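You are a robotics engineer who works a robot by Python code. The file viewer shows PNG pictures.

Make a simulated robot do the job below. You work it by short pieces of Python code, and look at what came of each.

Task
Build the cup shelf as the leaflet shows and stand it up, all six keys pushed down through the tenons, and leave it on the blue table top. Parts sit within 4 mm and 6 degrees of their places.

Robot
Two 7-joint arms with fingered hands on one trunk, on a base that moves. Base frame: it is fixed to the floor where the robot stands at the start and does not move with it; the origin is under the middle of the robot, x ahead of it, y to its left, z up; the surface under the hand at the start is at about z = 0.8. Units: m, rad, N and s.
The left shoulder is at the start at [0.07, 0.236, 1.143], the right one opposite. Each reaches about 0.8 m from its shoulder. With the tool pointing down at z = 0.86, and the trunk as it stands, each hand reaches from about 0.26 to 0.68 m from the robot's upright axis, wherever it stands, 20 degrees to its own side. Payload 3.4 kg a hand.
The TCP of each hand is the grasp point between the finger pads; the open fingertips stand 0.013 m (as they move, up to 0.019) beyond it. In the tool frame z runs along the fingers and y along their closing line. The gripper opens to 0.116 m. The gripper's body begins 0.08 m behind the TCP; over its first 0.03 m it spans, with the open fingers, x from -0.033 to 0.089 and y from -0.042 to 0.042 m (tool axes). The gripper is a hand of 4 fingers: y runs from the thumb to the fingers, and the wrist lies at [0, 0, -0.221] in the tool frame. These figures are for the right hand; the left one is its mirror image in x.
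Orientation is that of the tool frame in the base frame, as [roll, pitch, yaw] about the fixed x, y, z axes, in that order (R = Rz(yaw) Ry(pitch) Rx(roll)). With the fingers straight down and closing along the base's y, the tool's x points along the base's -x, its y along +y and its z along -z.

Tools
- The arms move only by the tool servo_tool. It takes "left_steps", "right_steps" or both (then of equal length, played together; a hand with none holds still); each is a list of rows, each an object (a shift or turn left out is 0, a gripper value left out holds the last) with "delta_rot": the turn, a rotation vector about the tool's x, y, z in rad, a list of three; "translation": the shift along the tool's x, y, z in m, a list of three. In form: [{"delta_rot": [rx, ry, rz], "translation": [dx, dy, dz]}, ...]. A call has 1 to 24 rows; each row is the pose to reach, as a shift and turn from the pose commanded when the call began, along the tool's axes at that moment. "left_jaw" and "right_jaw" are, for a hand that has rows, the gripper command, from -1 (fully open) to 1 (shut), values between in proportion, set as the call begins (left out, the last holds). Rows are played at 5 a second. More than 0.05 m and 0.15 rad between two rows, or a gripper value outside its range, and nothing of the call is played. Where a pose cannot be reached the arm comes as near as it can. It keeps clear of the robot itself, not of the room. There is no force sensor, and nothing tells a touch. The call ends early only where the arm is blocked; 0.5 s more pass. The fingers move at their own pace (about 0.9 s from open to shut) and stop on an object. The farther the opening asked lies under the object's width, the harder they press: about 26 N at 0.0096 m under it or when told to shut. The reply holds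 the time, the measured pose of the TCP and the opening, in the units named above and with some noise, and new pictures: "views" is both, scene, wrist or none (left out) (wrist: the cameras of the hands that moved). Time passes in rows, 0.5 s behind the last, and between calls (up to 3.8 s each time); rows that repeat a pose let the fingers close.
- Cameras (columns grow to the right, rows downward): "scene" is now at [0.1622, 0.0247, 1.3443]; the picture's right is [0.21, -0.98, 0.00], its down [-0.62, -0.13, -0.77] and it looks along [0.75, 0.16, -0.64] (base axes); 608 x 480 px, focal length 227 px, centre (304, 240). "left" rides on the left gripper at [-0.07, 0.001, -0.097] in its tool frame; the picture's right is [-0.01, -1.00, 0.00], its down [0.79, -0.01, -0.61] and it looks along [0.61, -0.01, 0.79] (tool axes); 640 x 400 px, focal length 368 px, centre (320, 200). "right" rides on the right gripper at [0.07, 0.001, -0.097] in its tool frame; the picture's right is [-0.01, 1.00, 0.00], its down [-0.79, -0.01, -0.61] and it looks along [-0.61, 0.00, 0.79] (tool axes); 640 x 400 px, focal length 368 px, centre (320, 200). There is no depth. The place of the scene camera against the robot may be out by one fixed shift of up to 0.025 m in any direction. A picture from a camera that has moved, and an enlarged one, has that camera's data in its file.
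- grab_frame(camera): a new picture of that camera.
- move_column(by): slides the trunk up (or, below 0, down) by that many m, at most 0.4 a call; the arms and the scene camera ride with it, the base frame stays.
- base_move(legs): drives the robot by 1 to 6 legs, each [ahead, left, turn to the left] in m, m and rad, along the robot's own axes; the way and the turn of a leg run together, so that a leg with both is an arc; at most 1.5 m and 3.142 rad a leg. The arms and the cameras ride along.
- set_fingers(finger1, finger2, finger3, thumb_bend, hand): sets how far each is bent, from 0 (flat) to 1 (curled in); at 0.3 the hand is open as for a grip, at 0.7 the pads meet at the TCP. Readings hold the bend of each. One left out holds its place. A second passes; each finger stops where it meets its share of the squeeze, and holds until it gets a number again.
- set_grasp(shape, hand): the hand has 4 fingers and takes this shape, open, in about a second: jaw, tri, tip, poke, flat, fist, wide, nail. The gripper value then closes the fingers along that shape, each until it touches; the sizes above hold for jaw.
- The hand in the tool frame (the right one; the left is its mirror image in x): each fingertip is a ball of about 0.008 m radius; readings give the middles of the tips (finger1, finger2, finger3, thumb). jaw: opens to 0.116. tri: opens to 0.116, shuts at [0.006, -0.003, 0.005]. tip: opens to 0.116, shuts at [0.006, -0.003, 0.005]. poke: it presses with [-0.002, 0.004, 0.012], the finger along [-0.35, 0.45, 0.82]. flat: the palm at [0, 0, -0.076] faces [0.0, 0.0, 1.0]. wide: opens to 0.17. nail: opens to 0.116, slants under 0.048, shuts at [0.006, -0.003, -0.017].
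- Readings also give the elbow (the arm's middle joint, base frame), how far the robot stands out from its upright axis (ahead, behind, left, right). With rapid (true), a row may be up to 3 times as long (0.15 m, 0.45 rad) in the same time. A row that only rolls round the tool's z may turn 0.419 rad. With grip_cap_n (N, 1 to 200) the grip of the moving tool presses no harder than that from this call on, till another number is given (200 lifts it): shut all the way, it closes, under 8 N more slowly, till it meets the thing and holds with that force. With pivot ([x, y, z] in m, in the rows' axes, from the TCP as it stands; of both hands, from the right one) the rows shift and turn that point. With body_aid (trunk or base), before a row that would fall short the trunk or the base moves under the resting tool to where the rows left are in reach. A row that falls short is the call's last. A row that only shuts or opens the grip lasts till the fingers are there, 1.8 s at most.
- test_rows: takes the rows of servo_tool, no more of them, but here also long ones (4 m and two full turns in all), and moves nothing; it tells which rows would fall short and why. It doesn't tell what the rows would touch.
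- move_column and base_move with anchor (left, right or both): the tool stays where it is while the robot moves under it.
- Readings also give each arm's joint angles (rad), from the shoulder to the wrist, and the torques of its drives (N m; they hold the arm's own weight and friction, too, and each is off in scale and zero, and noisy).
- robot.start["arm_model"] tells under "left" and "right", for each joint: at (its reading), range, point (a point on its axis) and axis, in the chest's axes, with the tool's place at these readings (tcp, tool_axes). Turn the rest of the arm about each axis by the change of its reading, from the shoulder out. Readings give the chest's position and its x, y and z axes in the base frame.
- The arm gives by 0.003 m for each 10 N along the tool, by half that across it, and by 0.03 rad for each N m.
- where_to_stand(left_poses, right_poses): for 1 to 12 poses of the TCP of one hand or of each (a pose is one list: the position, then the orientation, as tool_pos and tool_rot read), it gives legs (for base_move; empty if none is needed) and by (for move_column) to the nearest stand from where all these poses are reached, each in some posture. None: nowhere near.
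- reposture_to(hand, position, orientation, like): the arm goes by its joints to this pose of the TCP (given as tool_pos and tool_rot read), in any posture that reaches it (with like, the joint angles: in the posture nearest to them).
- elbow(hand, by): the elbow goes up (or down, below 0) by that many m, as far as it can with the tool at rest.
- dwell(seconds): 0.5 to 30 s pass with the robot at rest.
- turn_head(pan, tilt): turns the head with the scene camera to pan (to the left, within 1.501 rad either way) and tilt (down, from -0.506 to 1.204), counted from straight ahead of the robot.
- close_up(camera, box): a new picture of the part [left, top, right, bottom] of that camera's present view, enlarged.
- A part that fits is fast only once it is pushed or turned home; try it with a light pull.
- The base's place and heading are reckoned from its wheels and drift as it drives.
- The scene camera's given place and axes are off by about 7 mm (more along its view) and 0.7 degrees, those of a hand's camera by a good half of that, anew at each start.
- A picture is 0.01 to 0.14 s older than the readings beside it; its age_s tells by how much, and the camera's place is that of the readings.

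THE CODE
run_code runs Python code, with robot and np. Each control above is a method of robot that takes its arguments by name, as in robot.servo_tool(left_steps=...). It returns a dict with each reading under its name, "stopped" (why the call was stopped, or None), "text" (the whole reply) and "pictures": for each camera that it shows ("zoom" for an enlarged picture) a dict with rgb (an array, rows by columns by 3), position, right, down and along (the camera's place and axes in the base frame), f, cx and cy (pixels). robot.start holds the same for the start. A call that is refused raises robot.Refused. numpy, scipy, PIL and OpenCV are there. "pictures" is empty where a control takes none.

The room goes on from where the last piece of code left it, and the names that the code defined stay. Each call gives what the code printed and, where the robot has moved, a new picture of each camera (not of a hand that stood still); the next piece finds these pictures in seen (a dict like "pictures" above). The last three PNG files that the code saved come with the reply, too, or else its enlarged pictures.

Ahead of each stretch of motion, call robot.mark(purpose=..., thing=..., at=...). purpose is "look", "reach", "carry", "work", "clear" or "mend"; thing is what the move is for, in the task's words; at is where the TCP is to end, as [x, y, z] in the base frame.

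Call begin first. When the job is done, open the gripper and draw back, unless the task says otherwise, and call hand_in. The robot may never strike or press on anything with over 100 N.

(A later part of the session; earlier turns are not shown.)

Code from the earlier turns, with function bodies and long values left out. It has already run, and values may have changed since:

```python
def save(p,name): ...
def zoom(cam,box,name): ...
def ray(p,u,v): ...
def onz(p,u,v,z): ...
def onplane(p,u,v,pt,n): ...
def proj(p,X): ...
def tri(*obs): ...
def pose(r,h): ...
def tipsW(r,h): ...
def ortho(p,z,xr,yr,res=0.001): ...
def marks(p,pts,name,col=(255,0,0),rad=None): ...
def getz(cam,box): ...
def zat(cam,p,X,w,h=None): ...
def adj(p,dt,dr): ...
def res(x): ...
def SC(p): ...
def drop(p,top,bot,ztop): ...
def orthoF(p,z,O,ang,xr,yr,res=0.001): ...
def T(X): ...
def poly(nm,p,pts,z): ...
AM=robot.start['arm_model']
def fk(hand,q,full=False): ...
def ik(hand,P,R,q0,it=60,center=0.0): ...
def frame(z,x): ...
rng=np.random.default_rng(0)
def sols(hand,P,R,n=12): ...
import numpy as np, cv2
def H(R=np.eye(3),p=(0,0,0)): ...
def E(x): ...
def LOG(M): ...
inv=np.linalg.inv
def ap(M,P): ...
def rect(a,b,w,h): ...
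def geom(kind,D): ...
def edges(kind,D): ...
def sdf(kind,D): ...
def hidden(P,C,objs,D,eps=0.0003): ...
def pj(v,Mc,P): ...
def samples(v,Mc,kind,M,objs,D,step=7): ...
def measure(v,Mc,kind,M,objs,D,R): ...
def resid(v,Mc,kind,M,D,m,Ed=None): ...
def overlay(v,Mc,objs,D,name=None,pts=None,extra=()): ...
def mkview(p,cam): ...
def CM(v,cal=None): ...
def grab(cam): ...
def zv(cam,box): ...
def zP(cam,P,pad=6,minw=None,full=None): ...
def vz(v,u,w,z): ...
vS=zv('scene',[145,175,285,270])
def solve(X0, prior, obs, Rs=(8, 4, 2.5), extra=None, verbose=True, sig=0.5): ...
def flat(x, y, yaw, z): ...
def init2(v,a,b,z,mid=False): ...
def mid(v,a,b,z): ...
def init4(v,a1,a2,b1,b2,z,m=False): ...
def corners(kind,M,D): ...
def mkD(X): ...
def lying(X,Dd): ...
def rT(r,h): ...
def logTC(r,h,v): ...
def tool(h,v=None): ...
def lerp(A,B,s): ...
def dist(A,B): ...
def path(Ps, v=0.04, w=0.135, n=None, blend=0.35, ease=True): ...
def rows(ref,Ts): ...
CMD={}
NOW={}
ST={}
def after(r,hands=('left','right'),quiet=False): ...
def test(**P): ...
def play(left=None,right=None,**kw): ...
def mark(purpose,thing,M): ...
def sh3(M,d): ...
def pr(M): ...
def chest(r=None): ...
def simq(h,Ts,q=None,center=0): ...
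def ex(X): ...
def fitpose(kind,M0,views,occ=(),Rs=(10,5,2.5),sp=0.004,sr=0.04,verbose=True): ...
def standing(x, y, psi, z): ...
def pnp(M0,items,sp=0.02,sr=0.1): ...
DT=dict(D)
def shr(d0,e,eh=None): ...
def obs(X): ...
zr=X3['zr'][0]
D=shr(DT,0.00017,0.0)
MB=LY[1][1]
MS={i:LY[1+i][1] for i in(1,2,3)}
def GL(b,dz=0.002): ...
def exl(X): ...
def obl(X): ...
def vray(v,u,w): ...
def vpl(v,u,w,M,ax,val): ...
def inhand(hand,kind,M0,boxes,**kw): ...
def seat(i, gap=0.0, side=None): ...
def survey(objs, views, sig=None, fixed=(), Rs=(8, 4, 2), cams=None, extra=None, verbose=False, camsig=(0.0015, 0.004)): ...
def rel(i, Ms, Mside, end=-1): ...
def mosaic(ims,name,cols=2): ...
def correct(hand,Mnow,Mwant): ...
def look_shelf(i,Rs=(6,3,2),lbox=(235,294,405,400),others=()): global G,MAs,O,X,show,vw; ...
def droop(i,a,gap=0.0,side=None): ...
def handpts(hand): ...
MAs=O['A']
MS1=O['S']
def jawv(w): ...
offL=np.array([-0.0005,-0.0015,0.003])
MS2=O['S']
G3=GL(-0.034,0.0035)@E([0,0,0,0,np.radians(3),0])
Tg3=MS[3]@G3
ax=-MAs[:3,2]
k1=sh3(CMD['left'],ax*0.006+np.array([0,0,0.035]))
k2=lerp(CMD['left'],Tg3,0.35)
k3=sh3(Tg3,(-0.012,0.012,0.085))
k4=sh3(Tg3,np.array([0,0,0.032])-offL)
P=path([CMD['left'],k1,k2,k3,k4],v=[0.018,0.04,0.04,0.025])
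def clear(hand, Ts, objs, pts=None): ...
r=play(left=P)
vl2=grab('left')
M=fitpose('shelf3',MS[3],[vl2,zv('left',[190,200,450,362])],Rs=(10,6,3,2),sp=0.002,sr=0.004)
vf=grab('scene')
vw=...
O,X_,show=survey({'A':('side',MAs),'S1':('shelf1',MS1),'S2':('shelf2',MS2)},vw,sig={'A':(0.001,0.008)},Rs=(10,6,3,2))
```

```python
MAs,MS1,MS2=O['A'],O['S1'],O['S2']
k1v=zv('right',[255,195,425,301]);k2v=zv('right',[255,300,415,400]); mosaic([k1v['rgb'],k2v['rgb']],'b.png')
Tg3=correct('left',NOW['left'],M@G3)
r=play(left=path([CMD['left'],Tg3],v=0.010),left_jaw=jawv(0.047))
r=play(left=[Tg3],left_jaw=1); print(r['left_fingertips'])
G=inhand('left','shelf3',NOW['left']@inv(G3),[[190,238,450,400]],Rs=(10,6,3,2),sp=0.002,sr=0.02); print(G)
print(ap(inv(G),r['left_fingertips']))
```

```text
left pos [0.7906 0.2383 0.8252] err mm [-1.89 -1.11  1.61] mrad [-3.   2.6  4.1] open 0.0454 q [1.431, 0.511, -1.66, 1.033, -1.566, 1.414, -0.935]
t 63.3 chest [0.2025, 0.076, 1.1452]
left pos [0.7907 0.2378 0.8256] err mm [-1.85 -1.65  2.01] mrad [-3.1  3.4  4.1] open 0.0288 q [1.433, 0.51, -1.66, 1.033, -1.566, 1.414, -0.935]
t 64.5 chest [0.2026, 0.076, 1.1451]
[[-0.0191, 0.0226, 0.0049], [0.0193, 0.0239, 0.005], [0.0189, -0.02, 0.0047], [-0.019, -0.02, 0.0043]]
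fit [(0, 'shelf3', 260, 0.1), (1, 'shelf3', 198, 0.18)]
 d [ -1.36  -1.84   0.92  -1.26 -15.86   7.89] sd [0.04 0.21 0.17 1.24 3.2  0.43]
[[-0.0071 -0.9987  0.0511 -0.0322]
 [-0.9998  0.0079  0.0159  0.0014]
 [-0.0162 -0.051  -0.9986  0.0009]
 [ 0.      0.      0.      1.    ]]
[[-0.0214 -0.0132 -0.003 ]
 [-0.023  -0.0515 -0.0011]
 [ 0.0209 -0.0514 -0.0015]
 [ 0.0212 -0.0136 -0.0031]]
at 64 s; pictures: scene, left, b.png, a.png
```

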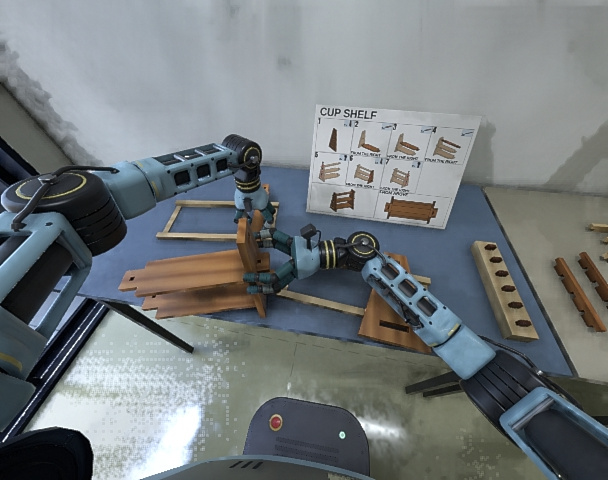

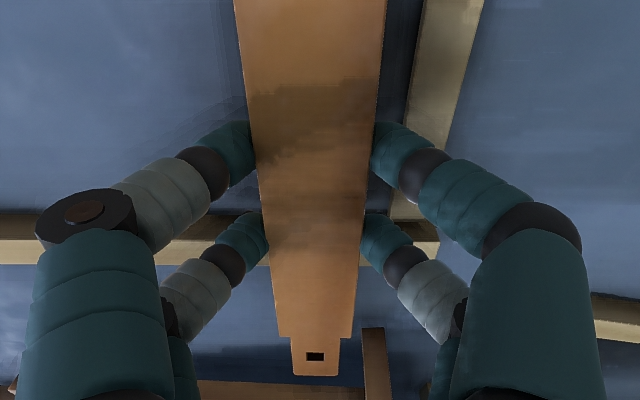

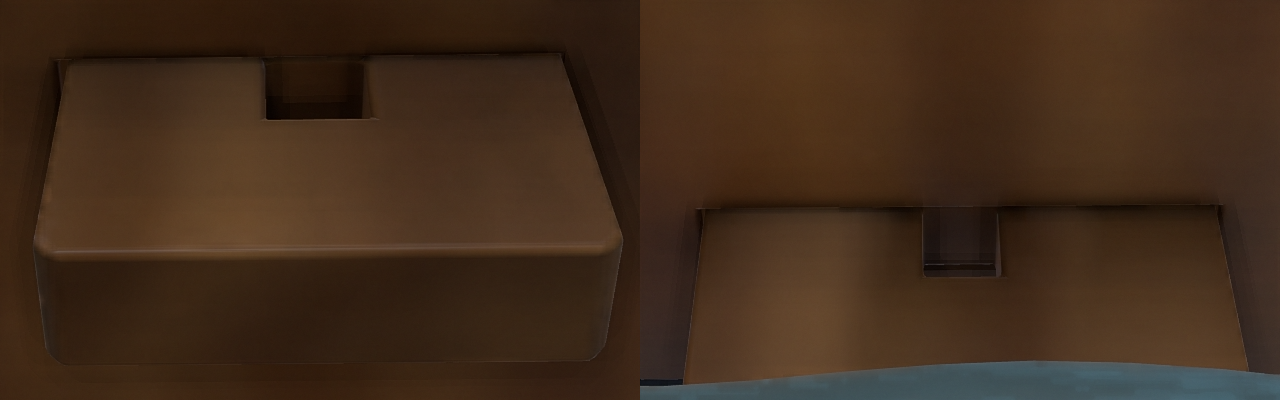

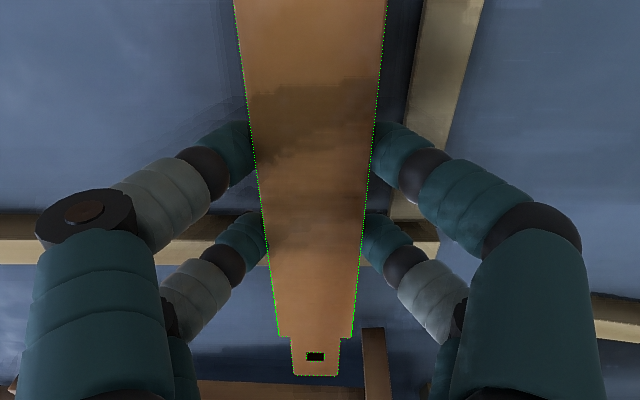

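```python
Tpre=sh3(seat(3,0.04+0.007)@inv(G),-offL)
k1=sh3(CMD['left'],(0.0,0.012,0.05)); k1b=sh3(lerp(CMD['left'],Tpre,0.0),(0,0,0)); 
k2=lerp(k1,Tpre,0.25);k2[:3,3]=[0.745,0.315,0.975]
k2b=lerp(k1,Tpre,0.65);k2b[:3,3]=[0.655,0.36,1.0]
k3=sh3(seat(3,0.04+0.04)@inv(G),(0,0,0.0))
P=path([CMD['left'],k1,k2,k2b,k3,Tpre],v=[0.022,0.04,0.04,0.04,0.018],w=0.135)
ptsS=ap(G,np.array([[a,b,c] for a in(-.017,.017) for b in np.linspace(-.155,.155,20) for c in(-.006,.006)]))
print(len(P));print(clear('left',P,[('side',MAs),('shelf2',MS2),('shelf1',MS1)],ptsS));print(clear('left',P,[('side',MAs),('shelf2',MS2)]))
print(np.round(simq('left',P+[seat(3)@inv(G)])[-4:],2)); test(left=P);
```

```text
18
[[ 13  17  22  28  34  38  39  39  40  42  43  42  39  38  38  33  15   8]
 [ 76  58  39  24  23  43  55  60  65  70  74  75  75  75  75  73  71  69]
 [ 17  23  41  69 100 125 138 144 149 154 158 160 159 159 159 158 155 154]]
[[ 76  78  78  77  79  88  91  92  95 102 108 112 115 119 127 125 108 101]
 [107 111 117 117 100  92  84  76  74  77  81  82  82  81  84  84  82  81]]
[[ 1.79  1.51 -1.53  2.21 -1.36  1.71  0.96  0.    0.3 ]
 [ 1.78  1.46 -1.54  2.22 -1.35  1.7   1.02  0.    0.3 ]
 [ 1.78  1.44 -1.54  2.22 -1.35  1.69  1.04  0.    0.3 ]
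 [ 1.78  1.27 -1.54  2.2  -1.34  1.66  1.19  0.    0.31]]
every row is in reach
left fingertips at the last pose, as now bent (base frame): [[0.424, 0.469, 0.993], [0.444, 0.437, 0.995], [0.48, 0.46, 0.996], [0.46, 0.492, 0.993]]
at 64 s; pictures: scene
```

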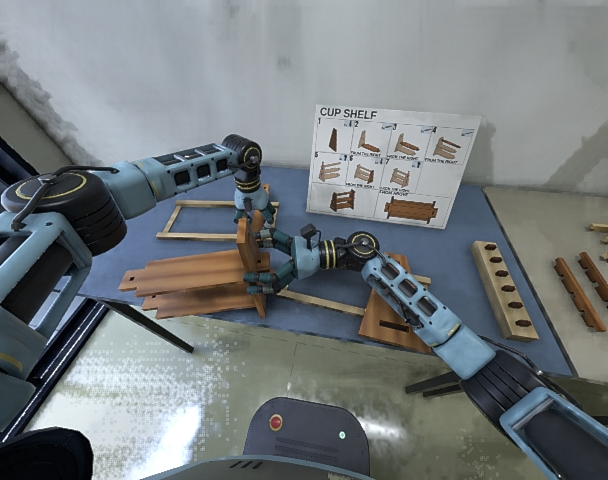

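```python
mark('carry','top shelf',seat(3)@inv(G)); r=play(left=P)
```

```text
left pos [0.57   0.3088 0.9998] err mm [-1.93 -1.17  4.04] mrad [-0.4  2.   5.3] open 0.029 q [1.754, 1.431, -1.499, 2.229, -1.347, 1.698, 1.068]
t 68.7 chest [0.2018, 0.0774, 1.1468]
at 69 s; pictures: scene, left
```

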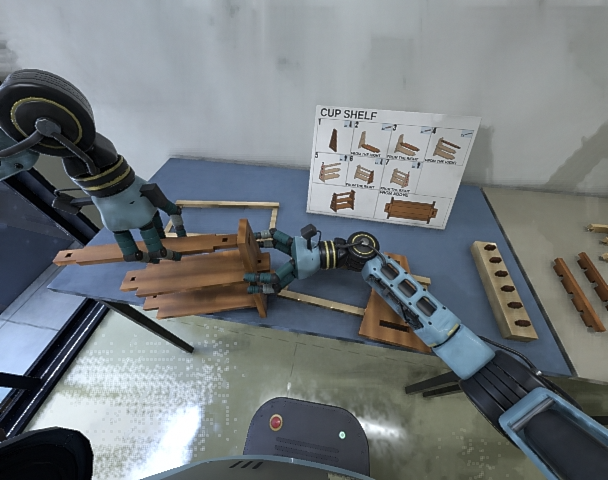

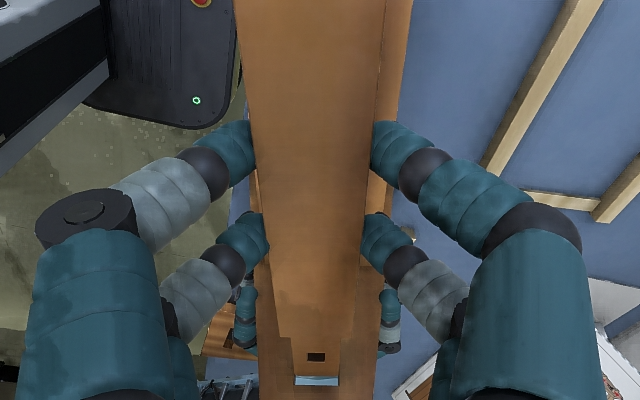

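```python
look_shelf(3,Rs=(10,6,3,2),others=[('shelf1',MS1),('shelf2',MS2)]); print(MAs)
```

```text
A [ 1.94 -1.51 -0.06 -5.62  0.42  2.88] sd [0.34 0.25 0.13 0.61 0.83 1.11]
  S [ 1.16  0.99 -3.29  0.71 -5.94  5.74] sd [0.13 0.1  0.16 0.64 1.48 0.57]
  left [ 0.57 -2.79  2.16  1.21  6.3   1.88] sd [0.16 0.19 0.14 0.9  1.12 0.88]
tip across/gap/up mm [ 0.03  7.5  -0.77] pitch(+far end up)/roll/yaw mrad [ 6.5 -1.2 10.6]
[[ 0.9657 -0.0126  0.2595  0.6093]
 [ 0.2597  0.0242 -0.9654  0.1726]
 [ 0.0059  0.9996  0.0267  0.7976]
 [ 0.      0.      0.      1.    ]]
at 69 s; pictures: a.png, b.png, c.png
```

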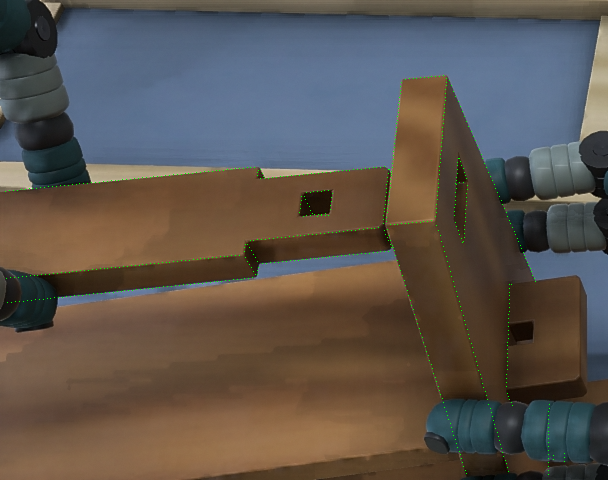

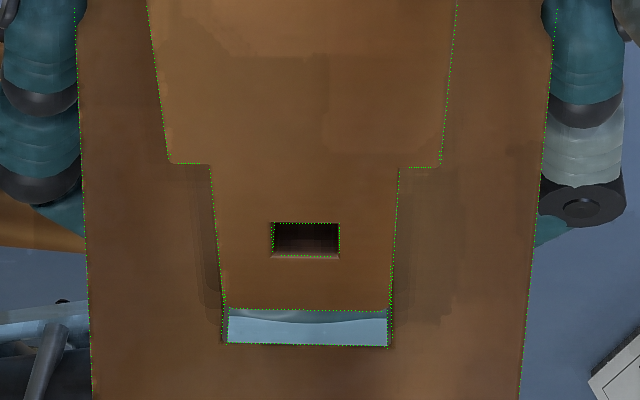

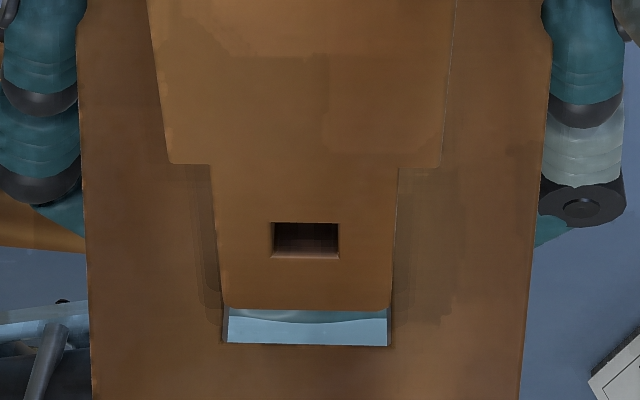

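```python
S_=O['S']
P=[correct('left',S_,seat(3,0.04+g)) for g in (0.005,0.002,0.0,-0.0025,-0.006)]
r=play(left=P)
```

```text
left pos [0.5763 0.296  0.9989] err mm [-0.34 -1.28  2.84] mrad [3.6 2.9 7.2] open 0.0292 q [1.747, 1.384, -1.497, 2.218, -1.347, 1.688, 1.094]
t 70.3 chest [0.2019, 0.0773, 1.1468]
at 70 s; pictures: scene, left
```

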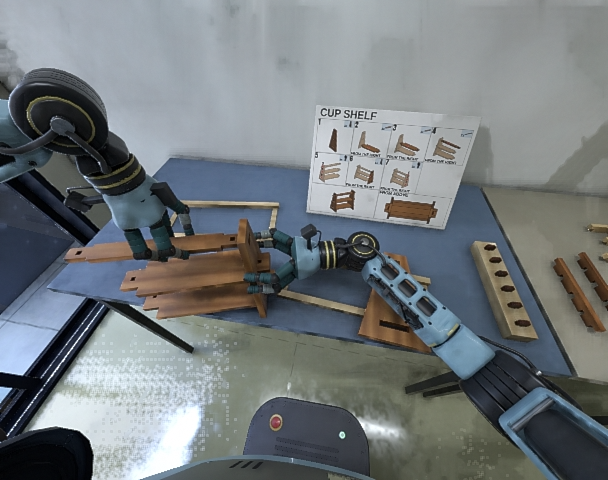

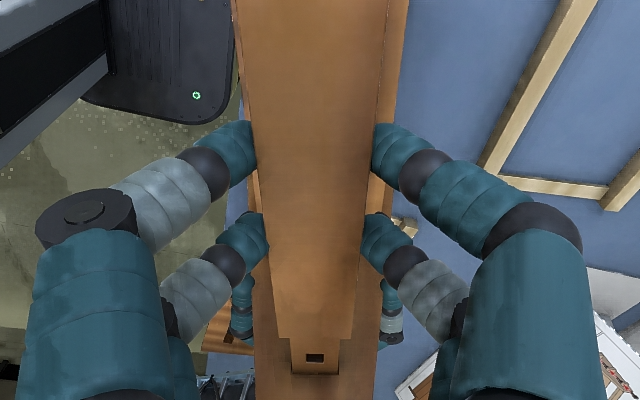

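```python
look_shelf(3,Rs=(8,4,2),others=[('shelf1',MS1),('shelf2',MS2)]); print(MAs)
```

```text
A [-0.38  0.27 -0.1   1.7  -6.41 -0.34] sd [0.36 0.27 0.15 0.7  0.94 1.09]
  S [-0.7   0.19  0.8  -4.75  3.89 -7.44] sd [0.14 0.1  0.17 0.68 1.48 0.61]
  left [-0.33 -2.63  1.3  -0.29  4.68  0.52] sd [0.16 0.24 0.15 1.14 1.18 0.87]
tip across/gap/up mm [ 0.19 -6.09 -0.47] pitch(+far end up)/roll/yaw mrad [-2.3  3.3  0.9]
[[ 0.9673 -0.0119  0.2533  0.6089]
 [ 0.2535  0.0227 -0.9671  0.1726]
 [ 0.0057  0.9997  0.0249  0.7979]
 [ 0.      0.      0.      1.    ]]
at 70 s; pictures: a.png, b.png, c.png
```

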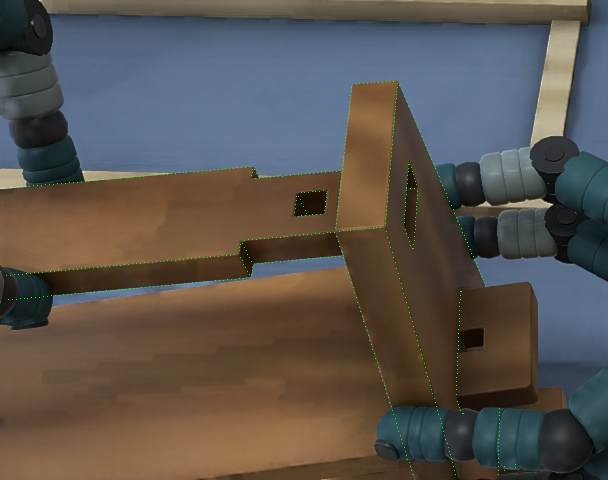

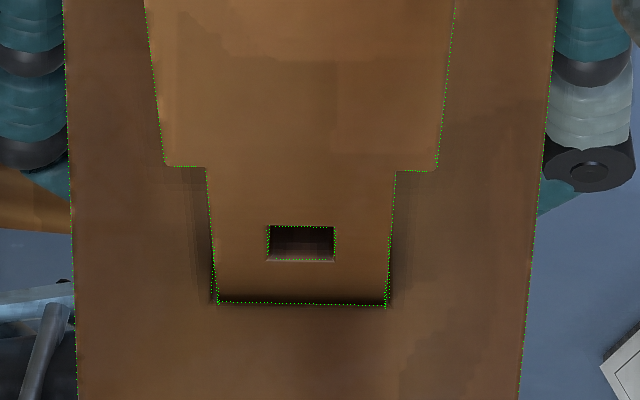

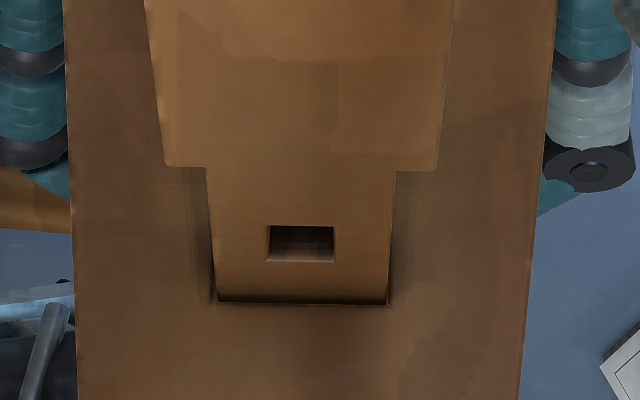

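```python
S_=O['S']; mark('work','top shelf',seat(3)@inv(G))
def leanA(M,a):  # turn the side about its foot, + = top outward
    return M@E([0,0,0,a,0,0])
P=[correct('left',S_,M_) for M_ in [seat(3,g) for g in (0.028,0.019,0.011,0.005,0.001)]+[seat(3,-0.0005,leanA(MAs,a)) for a in(0.008,0.018)]]
r=play(left=P)
```

```text
left pos [0.5867 0.2598 1.0026] err mm [ 0.52 -0.66  3.21] mrad [3.  6.8 1.5] open 0.0292 q [1.819, 1.236, -1.564, 2.192, -1.33, 1.676, 1.208]
t 72.3 chest [0.2022, 0.0764, 1.1438]
at 72 s; pictures: scene, right, left
```

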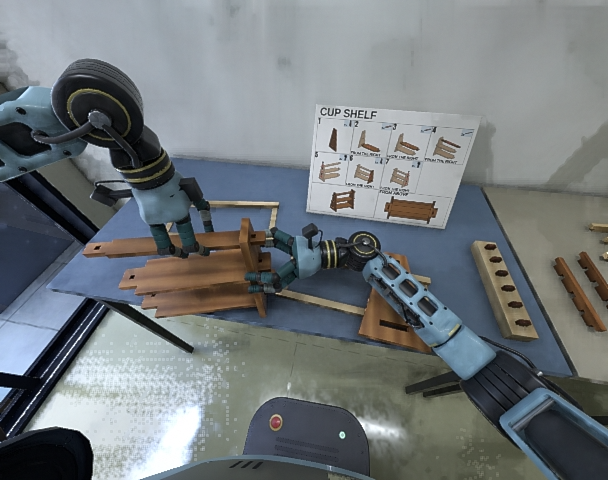

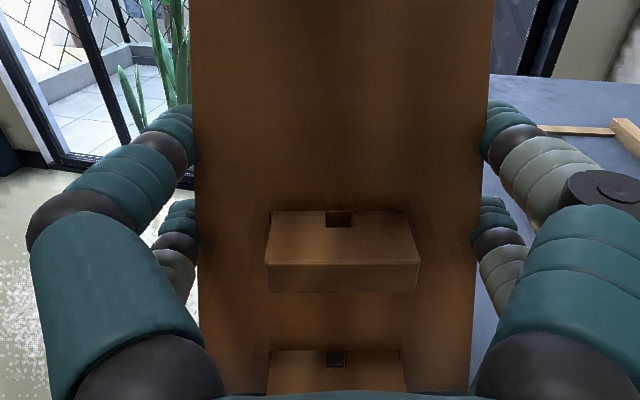

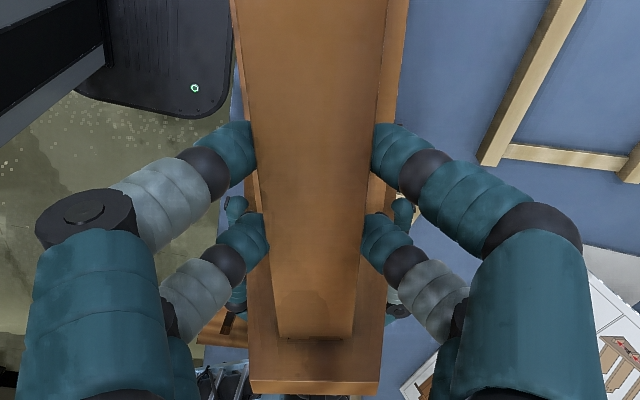

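```python
MAs=leanA(MAs,0.012)
look_shelf(3,Rs=(12,8,4,2),others=[('shelf1',MS1),('shelf2',MS2)],lbox=(225,290,401,400)); print(MAs); MS3=O['S']
```

```text
A [-1.27  0.59  0.34  7.05  0.85 -2.97] sd [0.34 0.23 0.12 0.54 0.79 1.07]
  S [-1.24 -0.31  0.56 -0.98  1.67  0.59] sd [0.13 0.06 0.16 0.81 1.5  0.7 ]
  left [-1.2  -1.84  0.57  0.02  2.09  1.84] sd [0.16 0.28 0.16 1.38 1.27 0.81]
tip across/gap/up mm [ -0.22 -39.82   0.51] pitch(+far end up)/roll/yaw mrad [-1.6  2.8 -6. ]
[[ 0.9671 -0.0042  0.2543  0.6078]
 [ 0.2543  0.005  -0.9671  0.1719]
 [ 0.0028  1.      0.0059  0.7985]
 [ 0.      0.      0.      1.    ]]
at 72 s; pictures: a.png, b.png, c.png
```

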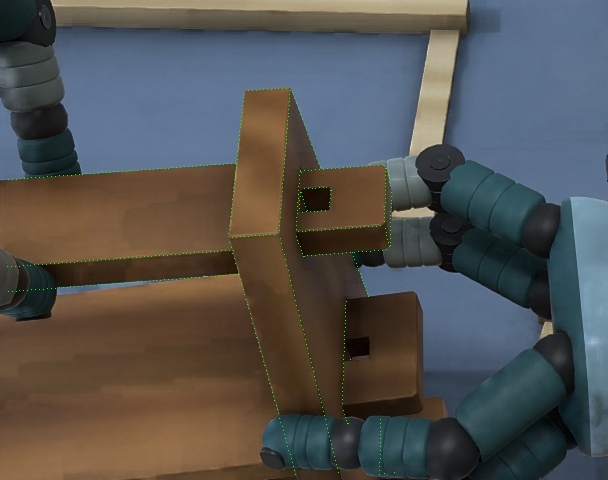

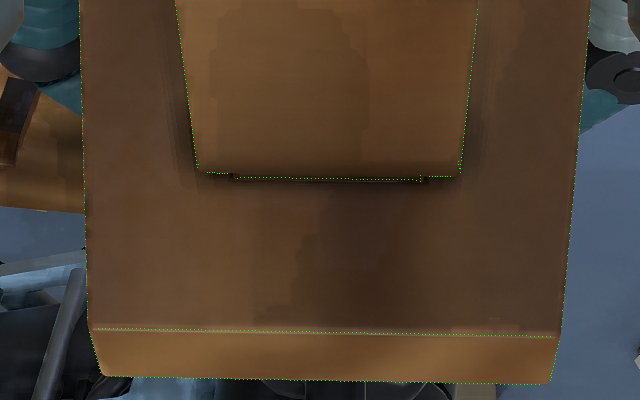

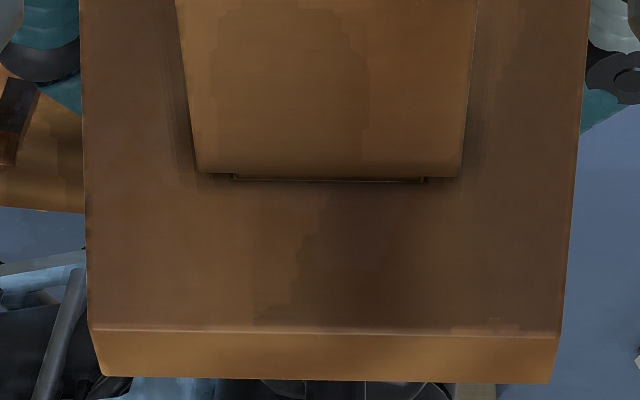

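```python
vf=grab('scene')
kz=[zv('scene',[455,230,560,313]),zv('scene',[460,268,565,351])]
save(kz[0],'a.png');save(kz[1],'b.png')
for z in kz: print(z['f'],z['cx'],z['cy'])
def keyM(x,y,yaw,z): # key frame: a across (left +), b up, c toward heading yaw
    c=np.array([np.cos(yaw),np.sin(yaw),0]);b=np.array([0,0,1.]);return H(np.stack([np.cross(b,c),b,c],1),(x,y,z))
qr=np.array(ST['r']['right_joint angles'])
def tiltR(yaw,dn): return frame([np.cos(yaw)*np.cos(dn),np.sin(yaw)*np.cos(dn),-np.sin(dn)],[0,0,1])
for dn in(20,30):
    Tk=H(tiltR(0,np.radians(dn)),(0.55,-0.395,0.875))
    k1=CMD['right']@H(p=(0,0,-0.06));k2=lerp(k1,Tk,0.5);k2[:3,3]=[0.66,-0.2,0.92]
    P=path([CMD['right'],k1,k2,Tk]);Q=simq('right',P);print(np.round(Q[::3],2),np.round(Q[-1],2))
```

```text
1312.9 -872.9 57.8
1312.9 -901.8 -161.9
[[ 0.52  0.22 -0.8   1.47 -1.13  1.07 -2.99  0.    0.01]
 [ 0.31  0.53 -0.6   1.76 -1.1   1.   -2.92  0.    0.08]
 [-0.04  0.82 -0.29  1.99 -1.    0.79 -2.9   0.    0.11]
 [-0.55  0.94  0.17  2.13 -0.9   0.59 -2.92  0.    0.08]
 [-1.02  0.76  0.54  2.28 -0.98  0.39 -2.88  0.    0.12]
 [-1.14  0.38  0.65  2.38 -1.39  0.33 -2.61  0.    0.01]] [-1.14  0.22  0.68  2.4  -1.62  0.32 -2.45  0.    0.01]
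[[ 0.52  0.22 -0.8   1.47 -1.13  1.07 -2.99  0.    0.01]
 [ 0.32  0.55 -0.61  1.77 -1.1   0.99 -2.89  0.    0.11]
 [-0.01  0.88 -0.32  2.01 -1.02  0.77 -2.81  0.    0.2 ]
 [-0.58  1.07  0.19  2.16 -0.92  0.54 -2.78  0.    0.22]
 [-1.14  0.9   0.66  2.33 -1.17  0.35 -2.53  0.    0.01]
 [-1.14  0.43  0.74  2.45 -1.83  0.48 -2.07  0.    0.01]] [-1.14  0.28  0.76  2.48 -2.05  0.51 -1.92  0.    0.02]
at 72 s; pictures: a.png, b.png
```

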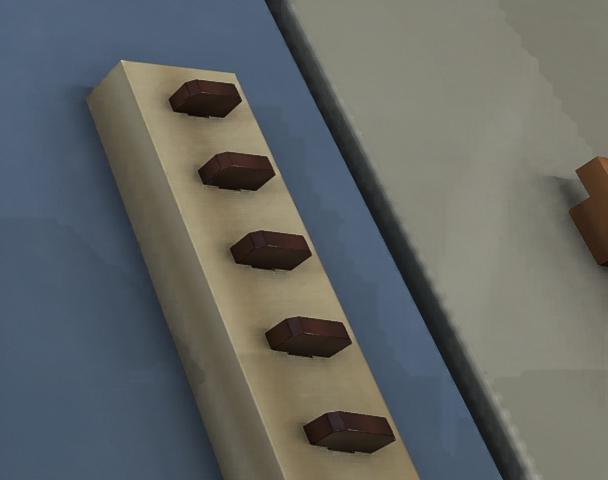

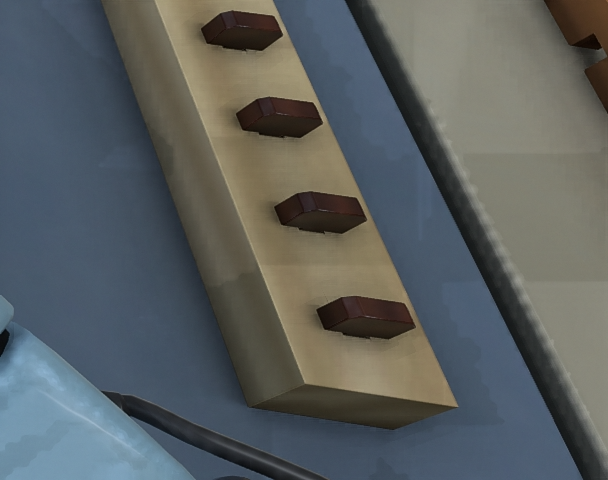

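```python
print(drop({'position':CM(kz[1])[:3,3],'right':CM(kz[1])[:3,0],'down':CM(kz[1])[:3,1],'along':CM(kz[1])[:3,2],'f':kz[1]['f'],'cx':kz[1]['cx'],'cy':kz[1]['cy']},(305,385),(250,406),0.829))
ZK=0.829
c4=[vz(kz[1],305,385,ZK),vz(kz[1],458,406,ZK),vz(kz[0],122,60,ZK),vz(kz[0],236,72,ZK)];print(np.array(c4))
cen=np.mean(c4,0);dd=(c4[2]+c4[3]-c4[0]-c4[1])/2;print(cen,dd)
KN=['kw','kh','kt','kc','kc2','rw','rl','rh']
def keysO(X,Dd):
    x,y,yaw,z=X['rk'];c=np.array([np.cos(yaw),np.sin(yaw)])
    o=[('krack',flat(x,y,yaw,z-Dd['rh']/2))]
    for i in range(6):
        p=np.array([x,y])+c*(i-2.5)*X['sp'][0]+X['k%d'%i]; o.append(('key',keyM(p[0],p[1],yaw,z)))
    return o
def obk(X):
    Dd=dict(D);Dd.update(dict(zip(KN,X['D'])));o=keysO(X,Dd)
    return Dd,[(v,CM(v),o,[]) for v in kz]
XK=dict(rk=np.array([cen[0],cen[1],np.arctan2(dd[1],dd[0]),ZK]),sp=[0.04],D=np.array([.022,.015,.008,.002,.002,.05,np.linalg.norm(dd),.029]));XK.update({'k%d'%i:np.zeros(2) for i in range(6)})
pk={'k%d'%i:(0,0.0003) for i in range(6)};pk['D']=(XK['D'],0.002)
XK,sd=solve(XK,pk,obk,Rs=(10,6,3,2),extra=lambda X:(X['rk'][3]-X['D'][-1]-0.8)/0.0005,verbose=False)
for k in XK: print(k,XK[k]*1000)
Dd,o=obk(XK);overlay(kz[1],CM(kz[1]),o[0][2],Dd,'a.png')
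def family(hand,M,seeds=30):
    L=inv(chest())@M;rg=np.array(AM[hand]['range']);out=[]
    for k in range(seeds):
        q,e,m=ik(hand,L[:3,3],L[:3,:3],rng.uniform(rg[:,0],rg[:,1]),60,0.05)
        if e<0.001 and m>0.12 and not any(np.abs(q-o).max()<0.25 for o in out): out.append(q)
    for q in sorted(out,key=lambda q:q[0]): print('  ',np.round(q,2),np.round(ap(chest(),fk(hand,q,True)[2][3]),2))
for nm,M_ in [('key1',H(tiltR(0,0.35),(0.595,-0.395,0.84))),('insLo',H(tiltR(np.radians(105),0.35),(0.61,0.157,0.86))),('insHi',H(tiltR(np.radians(105),0.35),(0.61,0.157,1.04)))]:
    print(nm);family('right',M_,40)
```

```text
(array([ 0.5777, -0.3705,  0.829 ]), np.float64(0.8009550286858484))
[[ 0.5777 -0.3705  0.829 ]
 [ 0.5788 -0.4207  0.829 ]
 [ 0.8289 -0.371   0.829 ]
 [ 0.8299 -0.4216  0.829 ]]
[ 0.7038 -0.396   0.829 ] [ 0.2512 -0.0007  0.    ]
rk [ 703.1613 -395.0083    1.1501  829.6631]
sp [40.0491]
D [ 21.3155  15.3656   7.4335   2.3265   2.526   50.1152 250.302   29.6847]
k0 [ 0.1664 -0.2582]
k1 [ 0.1568 -0.284 ]
k2 [ 0.1591 -0.3007]
k3 [ 0.1863 -0.3341]
k4 [ 0.1524 -0.349 ]
k5 [ 0.1633 -0.3698]
key1
   [-0.96  0.34  0.54  2.25  1.22 -0.27  0.95] [ 0.1  -0.33  0.98]
   [-0.8   2.09 -0.61  2.25  2.13  1.3   1.23] [ 0.39 -0.47  1.21]
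   [-0.69  2.02 -0.68  2.25 -1.05 -1.23 -1.95] [ 0.37 -0.48  1.21]
   [-0.56 -0.2   0.77  2.25  1.2  -0.85  0.54] [ 0.16 -0.19  0.9 ]
   [-0.04  1.84 -1.19  2.25 -1.15 -1.   -2.08] [ 0.3  -0.49  1.19]
   [ 1.03  1.87 -2.11  2.25  1.92  0.76  0.93] [ 0.23 -0.49  1.16]
   [ 1.06  1.87 -2.14  2.25 -1.23 -0.75 -2.22] [ 0.23 -0.49  1.16]
   [ 2.74  1.23  2.26  2.25 -1.11 -1.11 -2.03] [ 0.33 -0.49  1.2 ]
insLo
   [ 0.34 -0.07 -0.48  1.47  1.27 -1.42  0.3 ] [ 0.4  -0.19  0.9 ]
   [ 0.36 -0.03 -0.53  1.47 -1.83  1.38 -2.83] [ 0.4 -0.2  0.9]
   [ 0.68  0.3  -1.05  1.47 -1.31  0.96 -2.83] [ 0.47 -0.28  0.94]
   [ 0.71  0.31 -1.09  1.47  1.87 -0.94  0.3 ] [ 0.47 -0.28  0.95]
   [ 0.91  0.38 -1.36  1.47  2.16 -0.77  0.2 ] [ 0.5  -0.3   0.99]
   [ 1.41  0.32 -2.03  1.47  0.04  0.57  2.73] [ 0.55 -0.28  1.09]
   [ 1.57  0.22 -2.25  1.47 -2.67 -0.61 -0.7 ] [ 0.56 -0.26  1.13]
   [ 1.65  0.14 -2.38  1.47  0.71  0.67  2.3 ] [ 0.56 -0.24  1.15]
insHi
   [ 0.6  -0.1  -0.46  1.73  1.32 -1.55  0.79] [ 0.46 -0.18  0.94]
   [ 0.82  0.21 -0.78  1.73  1.65 -1.2   0.82] [ 0.5  -0.26  0.97]
   [ 1.    0.35 -1.    1.73 -1.28  1.01 -2.36] [ 0.52 -0.29  1.01]
   [ 1.13  0.42 -1.15  1.73  2.01 -0.89  0.73] [ 0.53 -0.31  1.04]
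   [ 1.37  0.48 -1.43  1.73 -0.82  0.72 -2.57] [ 0.54 -0.32  1.1 ]
   [ 1.44  0.49 -1.5   1.73  2.42 -0.68  0.51] [ 0.54 -0.32  1.11]
   [ 1.64  0.48 -1.73  1.73 -0.39  0.6  -2.86] [ 0.54 -0.32  1.16]
   [ 2.02  0.33 -2.18  1.73 -2.68 -0.61 -0.33] [ 0.53 -0.29  1.24]
   [ 2.15  0.23 -2.34  1.73 -2.39 -0.69 -0.53] [ 0.52 -0.26  1.27]
at 72 s; pictures: a.png
```

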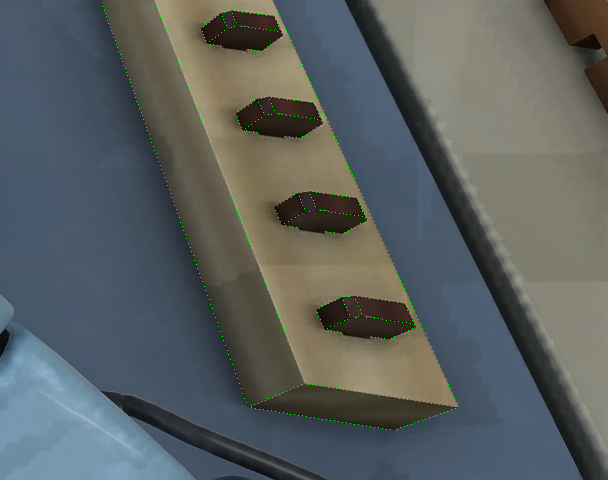

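```python
D.update(kw=.0215,kh=.0155,kt=.0076,kc=.0024,kc2=.0025,rw=.05,rl=.25,rh=.0297); DT.update(kw=.022,kh=.016,kt=.008,kc=.0025,kc2=.0025,rw=.05,rl=.25,rh=.03)
KO=keysO(XK,D); MK=[m for k,m in KO[1:]]; MR=KO[0][1]
CMD['right']=sh3(CMD['right'],(0,0,0))
mark('clear','first side',CMD['right']@H(p=(0,0,-0.06)))
r=play(right=[CMD['right']],right_jaw=-1)
Tk=H(tiltR(0,np.radians(22)),MK[0][:3,3]+np.array([-0.05,0,0.04]))
k1=sh3(CMD['right']@H(p=(0,0,-0.06)),(0,0,0.002));k2=lerp(k1,Tk,0.5);k2[:3,3]=[0.64,-0.19,0.925]
P=path([CMD['right'],k1,k2,Tk],v=[0.022,0.042,0.042]);print(len(P));test(right=P)
print(clear('right',P,[('side',MB),('krack',MR)]))
```

```text
right pos [0.6066 0.1735 0.9282] err mm [ 0.05  0.82 -0.61] mrad [ 2.3 -6.8  3.5] open 0.116 q [0.545, 0.209, -0.871, 1.466, -1.107, 1.007, -3.016]
t 73.4 chest [0.2017, 0.0755, 1.1458]
19
every row is in reach
right fingertips at the last pose, as now bent (base frame): [[0.68, -0.27, 0.885], [0.666, -0.275, 0.85], [0.626, -0.148, 0.85], [0.64, -0.145, 0.885]]
[[114  97  80  59  53  52  54  55  56  57  54  63  56  48  45  57  78 103 114]
 [410 391 368 336 297 258 220 184 152 124 103  89  68  51  29  23  19  44  58]]
at 74 s; pictures: scene, right
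```

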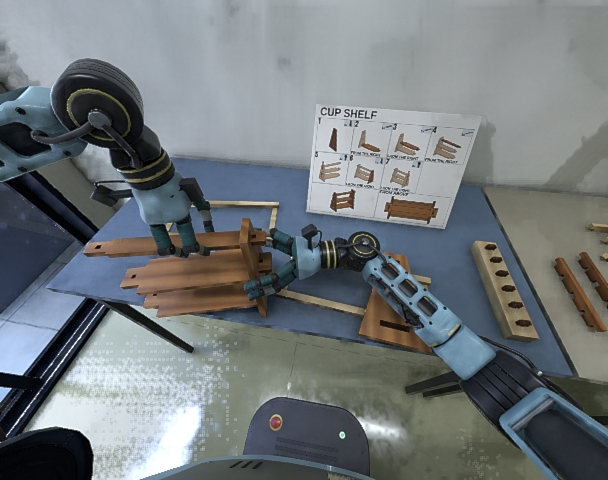

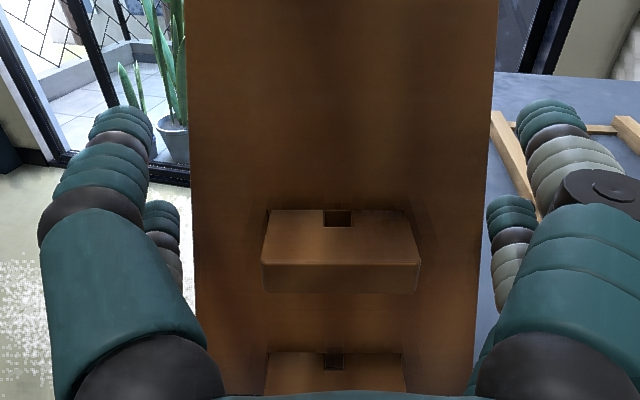

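```python
Tk=H(tiltR(0,np.radians(22)),MK[0][:3,3]+np.array([-0.055,0,0.052]))
k2=lerp(k1,Tk,0.5);k2[:3,3]=[0.625,-0.19,0.945]
P=path([CMD['right'],k1,k2,Tk],v=[0.022,0.042,0.042]);rr=test(right=P)
print(clear('right',P,[('side',MB),('krack',MR)]))
if rr['text'].startswith('every'):
    mark('reach','key 1',MK[0]); r=play(right=P)
    r=robot.set_grasp(shape='tip',hand='right'); after(r,('right',)); print(r['right_fingertips'],r['right_bend'])
```

```text
every row is in reach
right fingertips at the last pose, as now bent (base frame): [[0.675, -0.272, 0.897], [0.661, -0.276, 0.862], [0.621, -0.15, 0.862], [0.635, -0.146, 0.897]]
[[114  97  80  61  57  59  63  67  71  74  71  81  74  65  60  66  83 106 116]
 [410 391 369 337 298 260 222 188 158 134 118 104  83  64  45  37  32  51  63]]
right pos [ 0.5502 -0.3978  0.8816] err mm [ 1.97 -2.4  -0.08] mrad [-3.3 -8.6  8.2] open 0.116 q [-0.927, -0.014, 0.791, 2.426, -1.745, 0.661, -2.445]
t 78.7 chest [0.2015, 0.0748, 1.1423]
right pos [ 0.5501 -0.3977  0.8816] err mm [ 1.92 -2.29 -0.02] mrad [-3.3 -8.7  8.4] open 0.116 q [-0.927, -0.014, 0.791, 2.426, -1.745, 0.661, -2.445]
t 79.6 chest [0.2015, 0.0748, 1.1423]
[[0.0185, 0.066, 0.0041], [-0.0188, 0.0665, 0.0054], [-0.019, -0.0671, 0.0059], [0.0189, -0.0653, 0.0047]] [0.3, 0.3, 0.29, 0.27]
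at 80 s; pictures: scene, right
```

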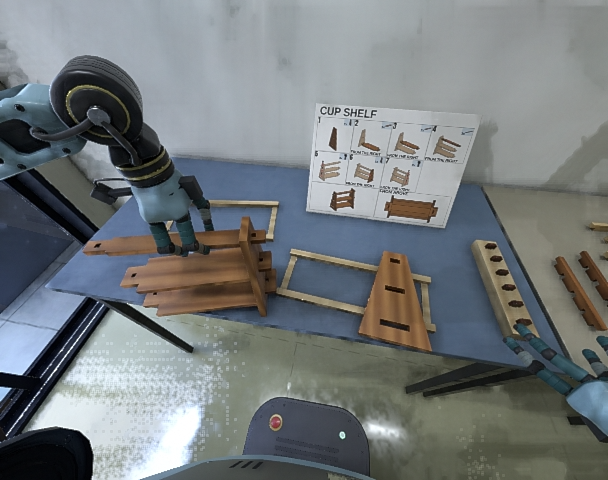

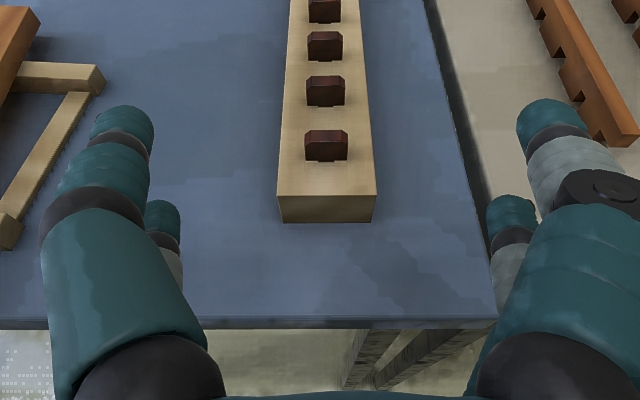

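```python
vk0=grab('right'); vk0z=zv('right',[245,60,405,160])
Tk2=sh3(CMD['right'],(0.008,0.002,-0.004))
r=play(right=path([CMD['right'],Tk2],v=0.004,ease=False),right_jaw=jawv(0.036)); print(r['right_fingertips'],r['right_bend'])
z=zv('scene',[480,300,608,420]);save(z,'a.png');save(vk0z,'b.png')
```

```text
right pos [ 0.559  -0.3956  0.8769] err mm [ 2.85 -2.24 -0.69] mrad [-3.7 -7.3  8.8] open 0.0461 q [-0.901, -0.003, 0.761, 2.414, -1.796, 0.653, -2.417]
t 80.8 chest [0.2015, 0.0747, 1.1423]
[[0.0194, 0.032, 0.0055], [-0.0195, 0.033, 0.0053], [-0.0195, -0.0343, 0.0051], [0.0193, -0.0299, 0.0046]] [0.54, 0.53, 0.52, 0.55]
at 81 s; pictures: scene, right, a.png, b.png
```

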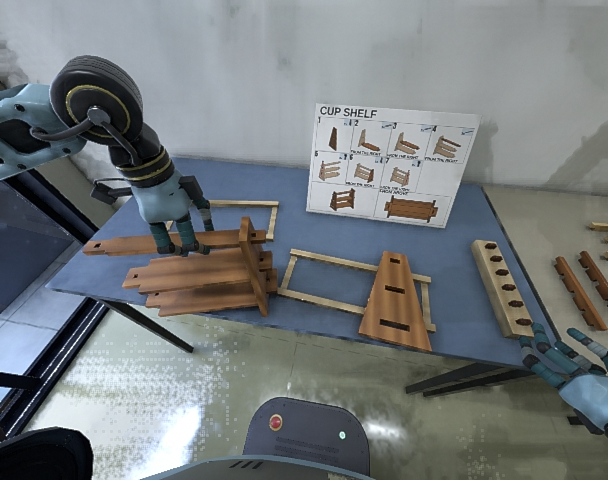

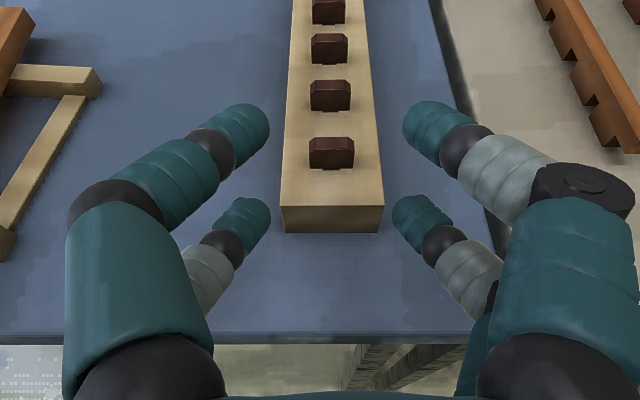

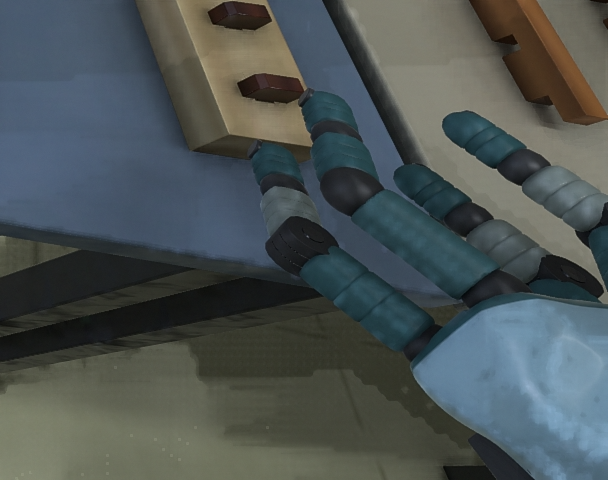

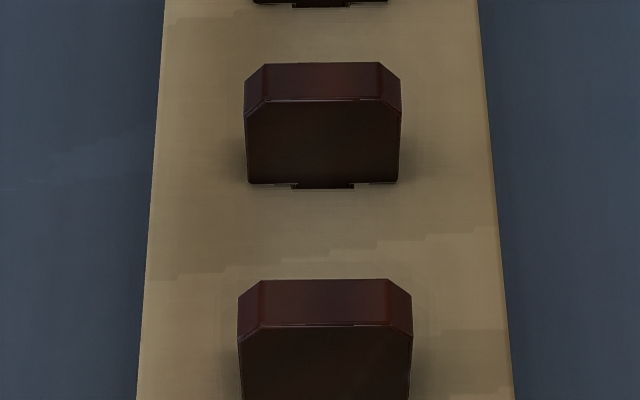

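```python
r=robot.set_fingers(hand='right',finger1=0.15,thumb_bend=0.15,finger2=0.575,finger3=0.575); after(r,('right',)); print(r['right_fingertips'],r['right_bend'],r['right_shape'])
z=zv('scene',[480,300,608,420]);save(z,'a.png')
```

```text
right pos [ 0.5589 -0.3957  0.877 ] err mm [ 2.74 -2.34 -0.67] mrad [-3.7 -7.3  8.7] open 0.1315 q [-0.901, -0.002, 0.763, 2.414, -1.794, 0.653, -2.419]
t 82.3 chest [0.2016, 0.0747, 1.1423]
[[0.0193, 0.0665, 0.0017], [-0.019, 0.0267, 0.0051], [-0.0185, -0.0271, 0.005], [0.0191, -0.0796, -0.0018]] [0.3, 0.57, 0.57, 0.18] fingers
at 82 s; pictures: scene, right, a.png
```

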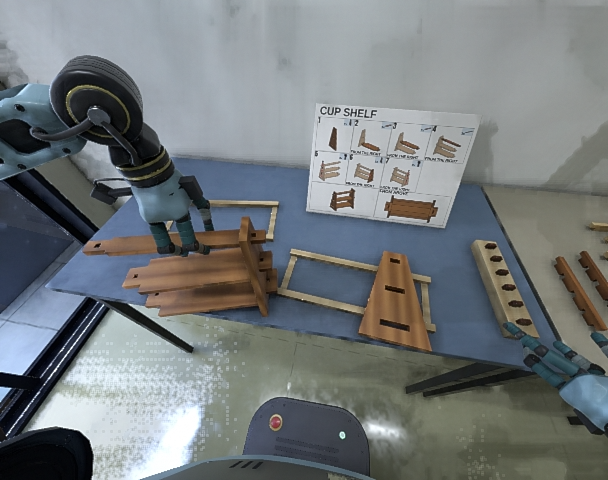

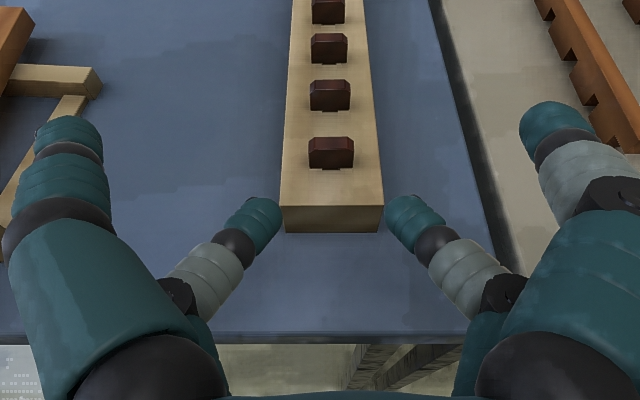

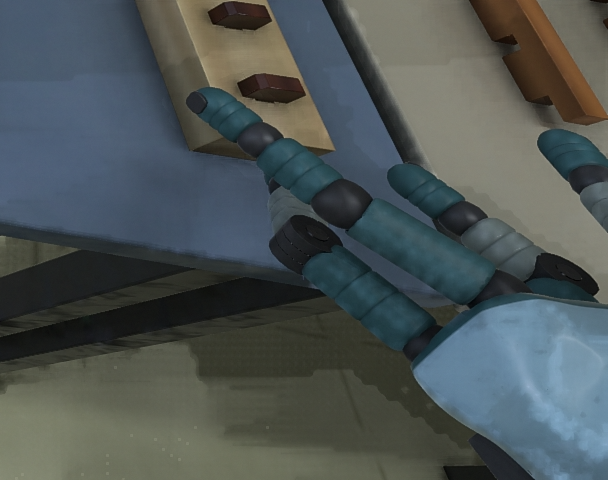

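```python
def spheres(v,Mc,im,pts,rad=0.008,col=(255,0,0)):
    C=Mc[:3,3]
    for Xp in pts:
        d=Xp-C;L=np.linalg.norm(d);d/=L;a=np.cross(d,[0.3,0.5,0.8]);a/=np.linalg.norm(a);b=np.cross(d,a);t=np.linspace(0,2*np.pi,90)
        u,_=pj(v,Mc,Xp-d*rad**2/L+rad*np.sqrt(1-(rad/L)**2)*(np.outer(np.cos(t),a)+np.outer(np.sin(t),b)))
        for p in u:
            if 0<=p[0]<im.shape[1] and 0<=p[1]<im.shape[0]: im[int(p[1]),int(p[0])]=col
    return im
NOW['right']=tool('right');tw=ap(NOW['right'],r['right_fingertips'])
f1=zv('right',[205,180,312,247]);f2=zv('right',[365,180,472,247])
ims=[spheres(v,CM(v),v['rgb'].astype(np.uint8).copy(),tw) for v in(f1,f2)]
mosaic(ims,'a.png')
def look_rack(i,only=None):
    v=grab('right');P_=np.concatenate([corners('key',MK[j],D) for j in range(i,min(i+2,6))]);P_=P_[P_[:,2]>0.828]
    vv=[v,zP('right',P_,pad=10,full=v)]
    objs=[('krack',MR)]+[('key',MK[j]) for j in range(i,6)]
    def ob(X):
        o=[(k,M@E(np.r_[X['k'][0],0,X['k'][1],0,X['k'][2],0]) if n==1 else M) for n,(k,M) in enumerate(objs)]
        return D,[(w,CM(w)@E(X['c']),o,[]) for w in vv]
    X,sd=solve({'c':np.zeros(6),'k':np.zeros(3)},{'c':(0,np.r_[[.003]*3,[.005]*3]),'k':(0,np.array([.0004,.0004,.02]))},ob,Rs=(14,8,4,2),verbose=False)
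    print('cam',np.round(X['c']*1000,2),np.round(sd['c']*1000,2),'key',X['k']*1000)
    o=ob(X)[1];im=overlay(vv[1],o[1][1],o[1][2],D);im0=overlay(vv[0],o[0][1],o[0][2],D);mosaic([im0,im],'b.png')
    Tt=o[0][1]@inv(CM(v))@tool('right',v)   # true tool pose
    return Tt,o[0][2][1][1]
Tt,Mk=look_rack(0); print(ap(inv(Mk)@Tt,r['right_fingertips']))
print(inv(NOW['right'])@CM(f1))
```

```text
cam [ 1.09 -1.29  0.61 -1.66 -7.9   7.51] [0.28 0.25 0.14 1.21 1.5  0.85] key [ 0.0204  0.284  -0.5418]
[[-0.0671  0.0641 -0.0342]
 [-0.0271  0.0276 -0.0455]
 [ 0.0267  0.0284 -0.0457]
 [ 0.079   0.0662 -0.0384]]
[[-0.0184 -0.7958 -0.6052  0.0707]
 [ 0.9998 -0.0143 -0.0116 -0.0038]
 [ 0.0006 -0.6054  0.796  -0.1034]
 [ 0.      0.      0.      1.    ]]
at 82 s; pictures: a.png, b.png
```

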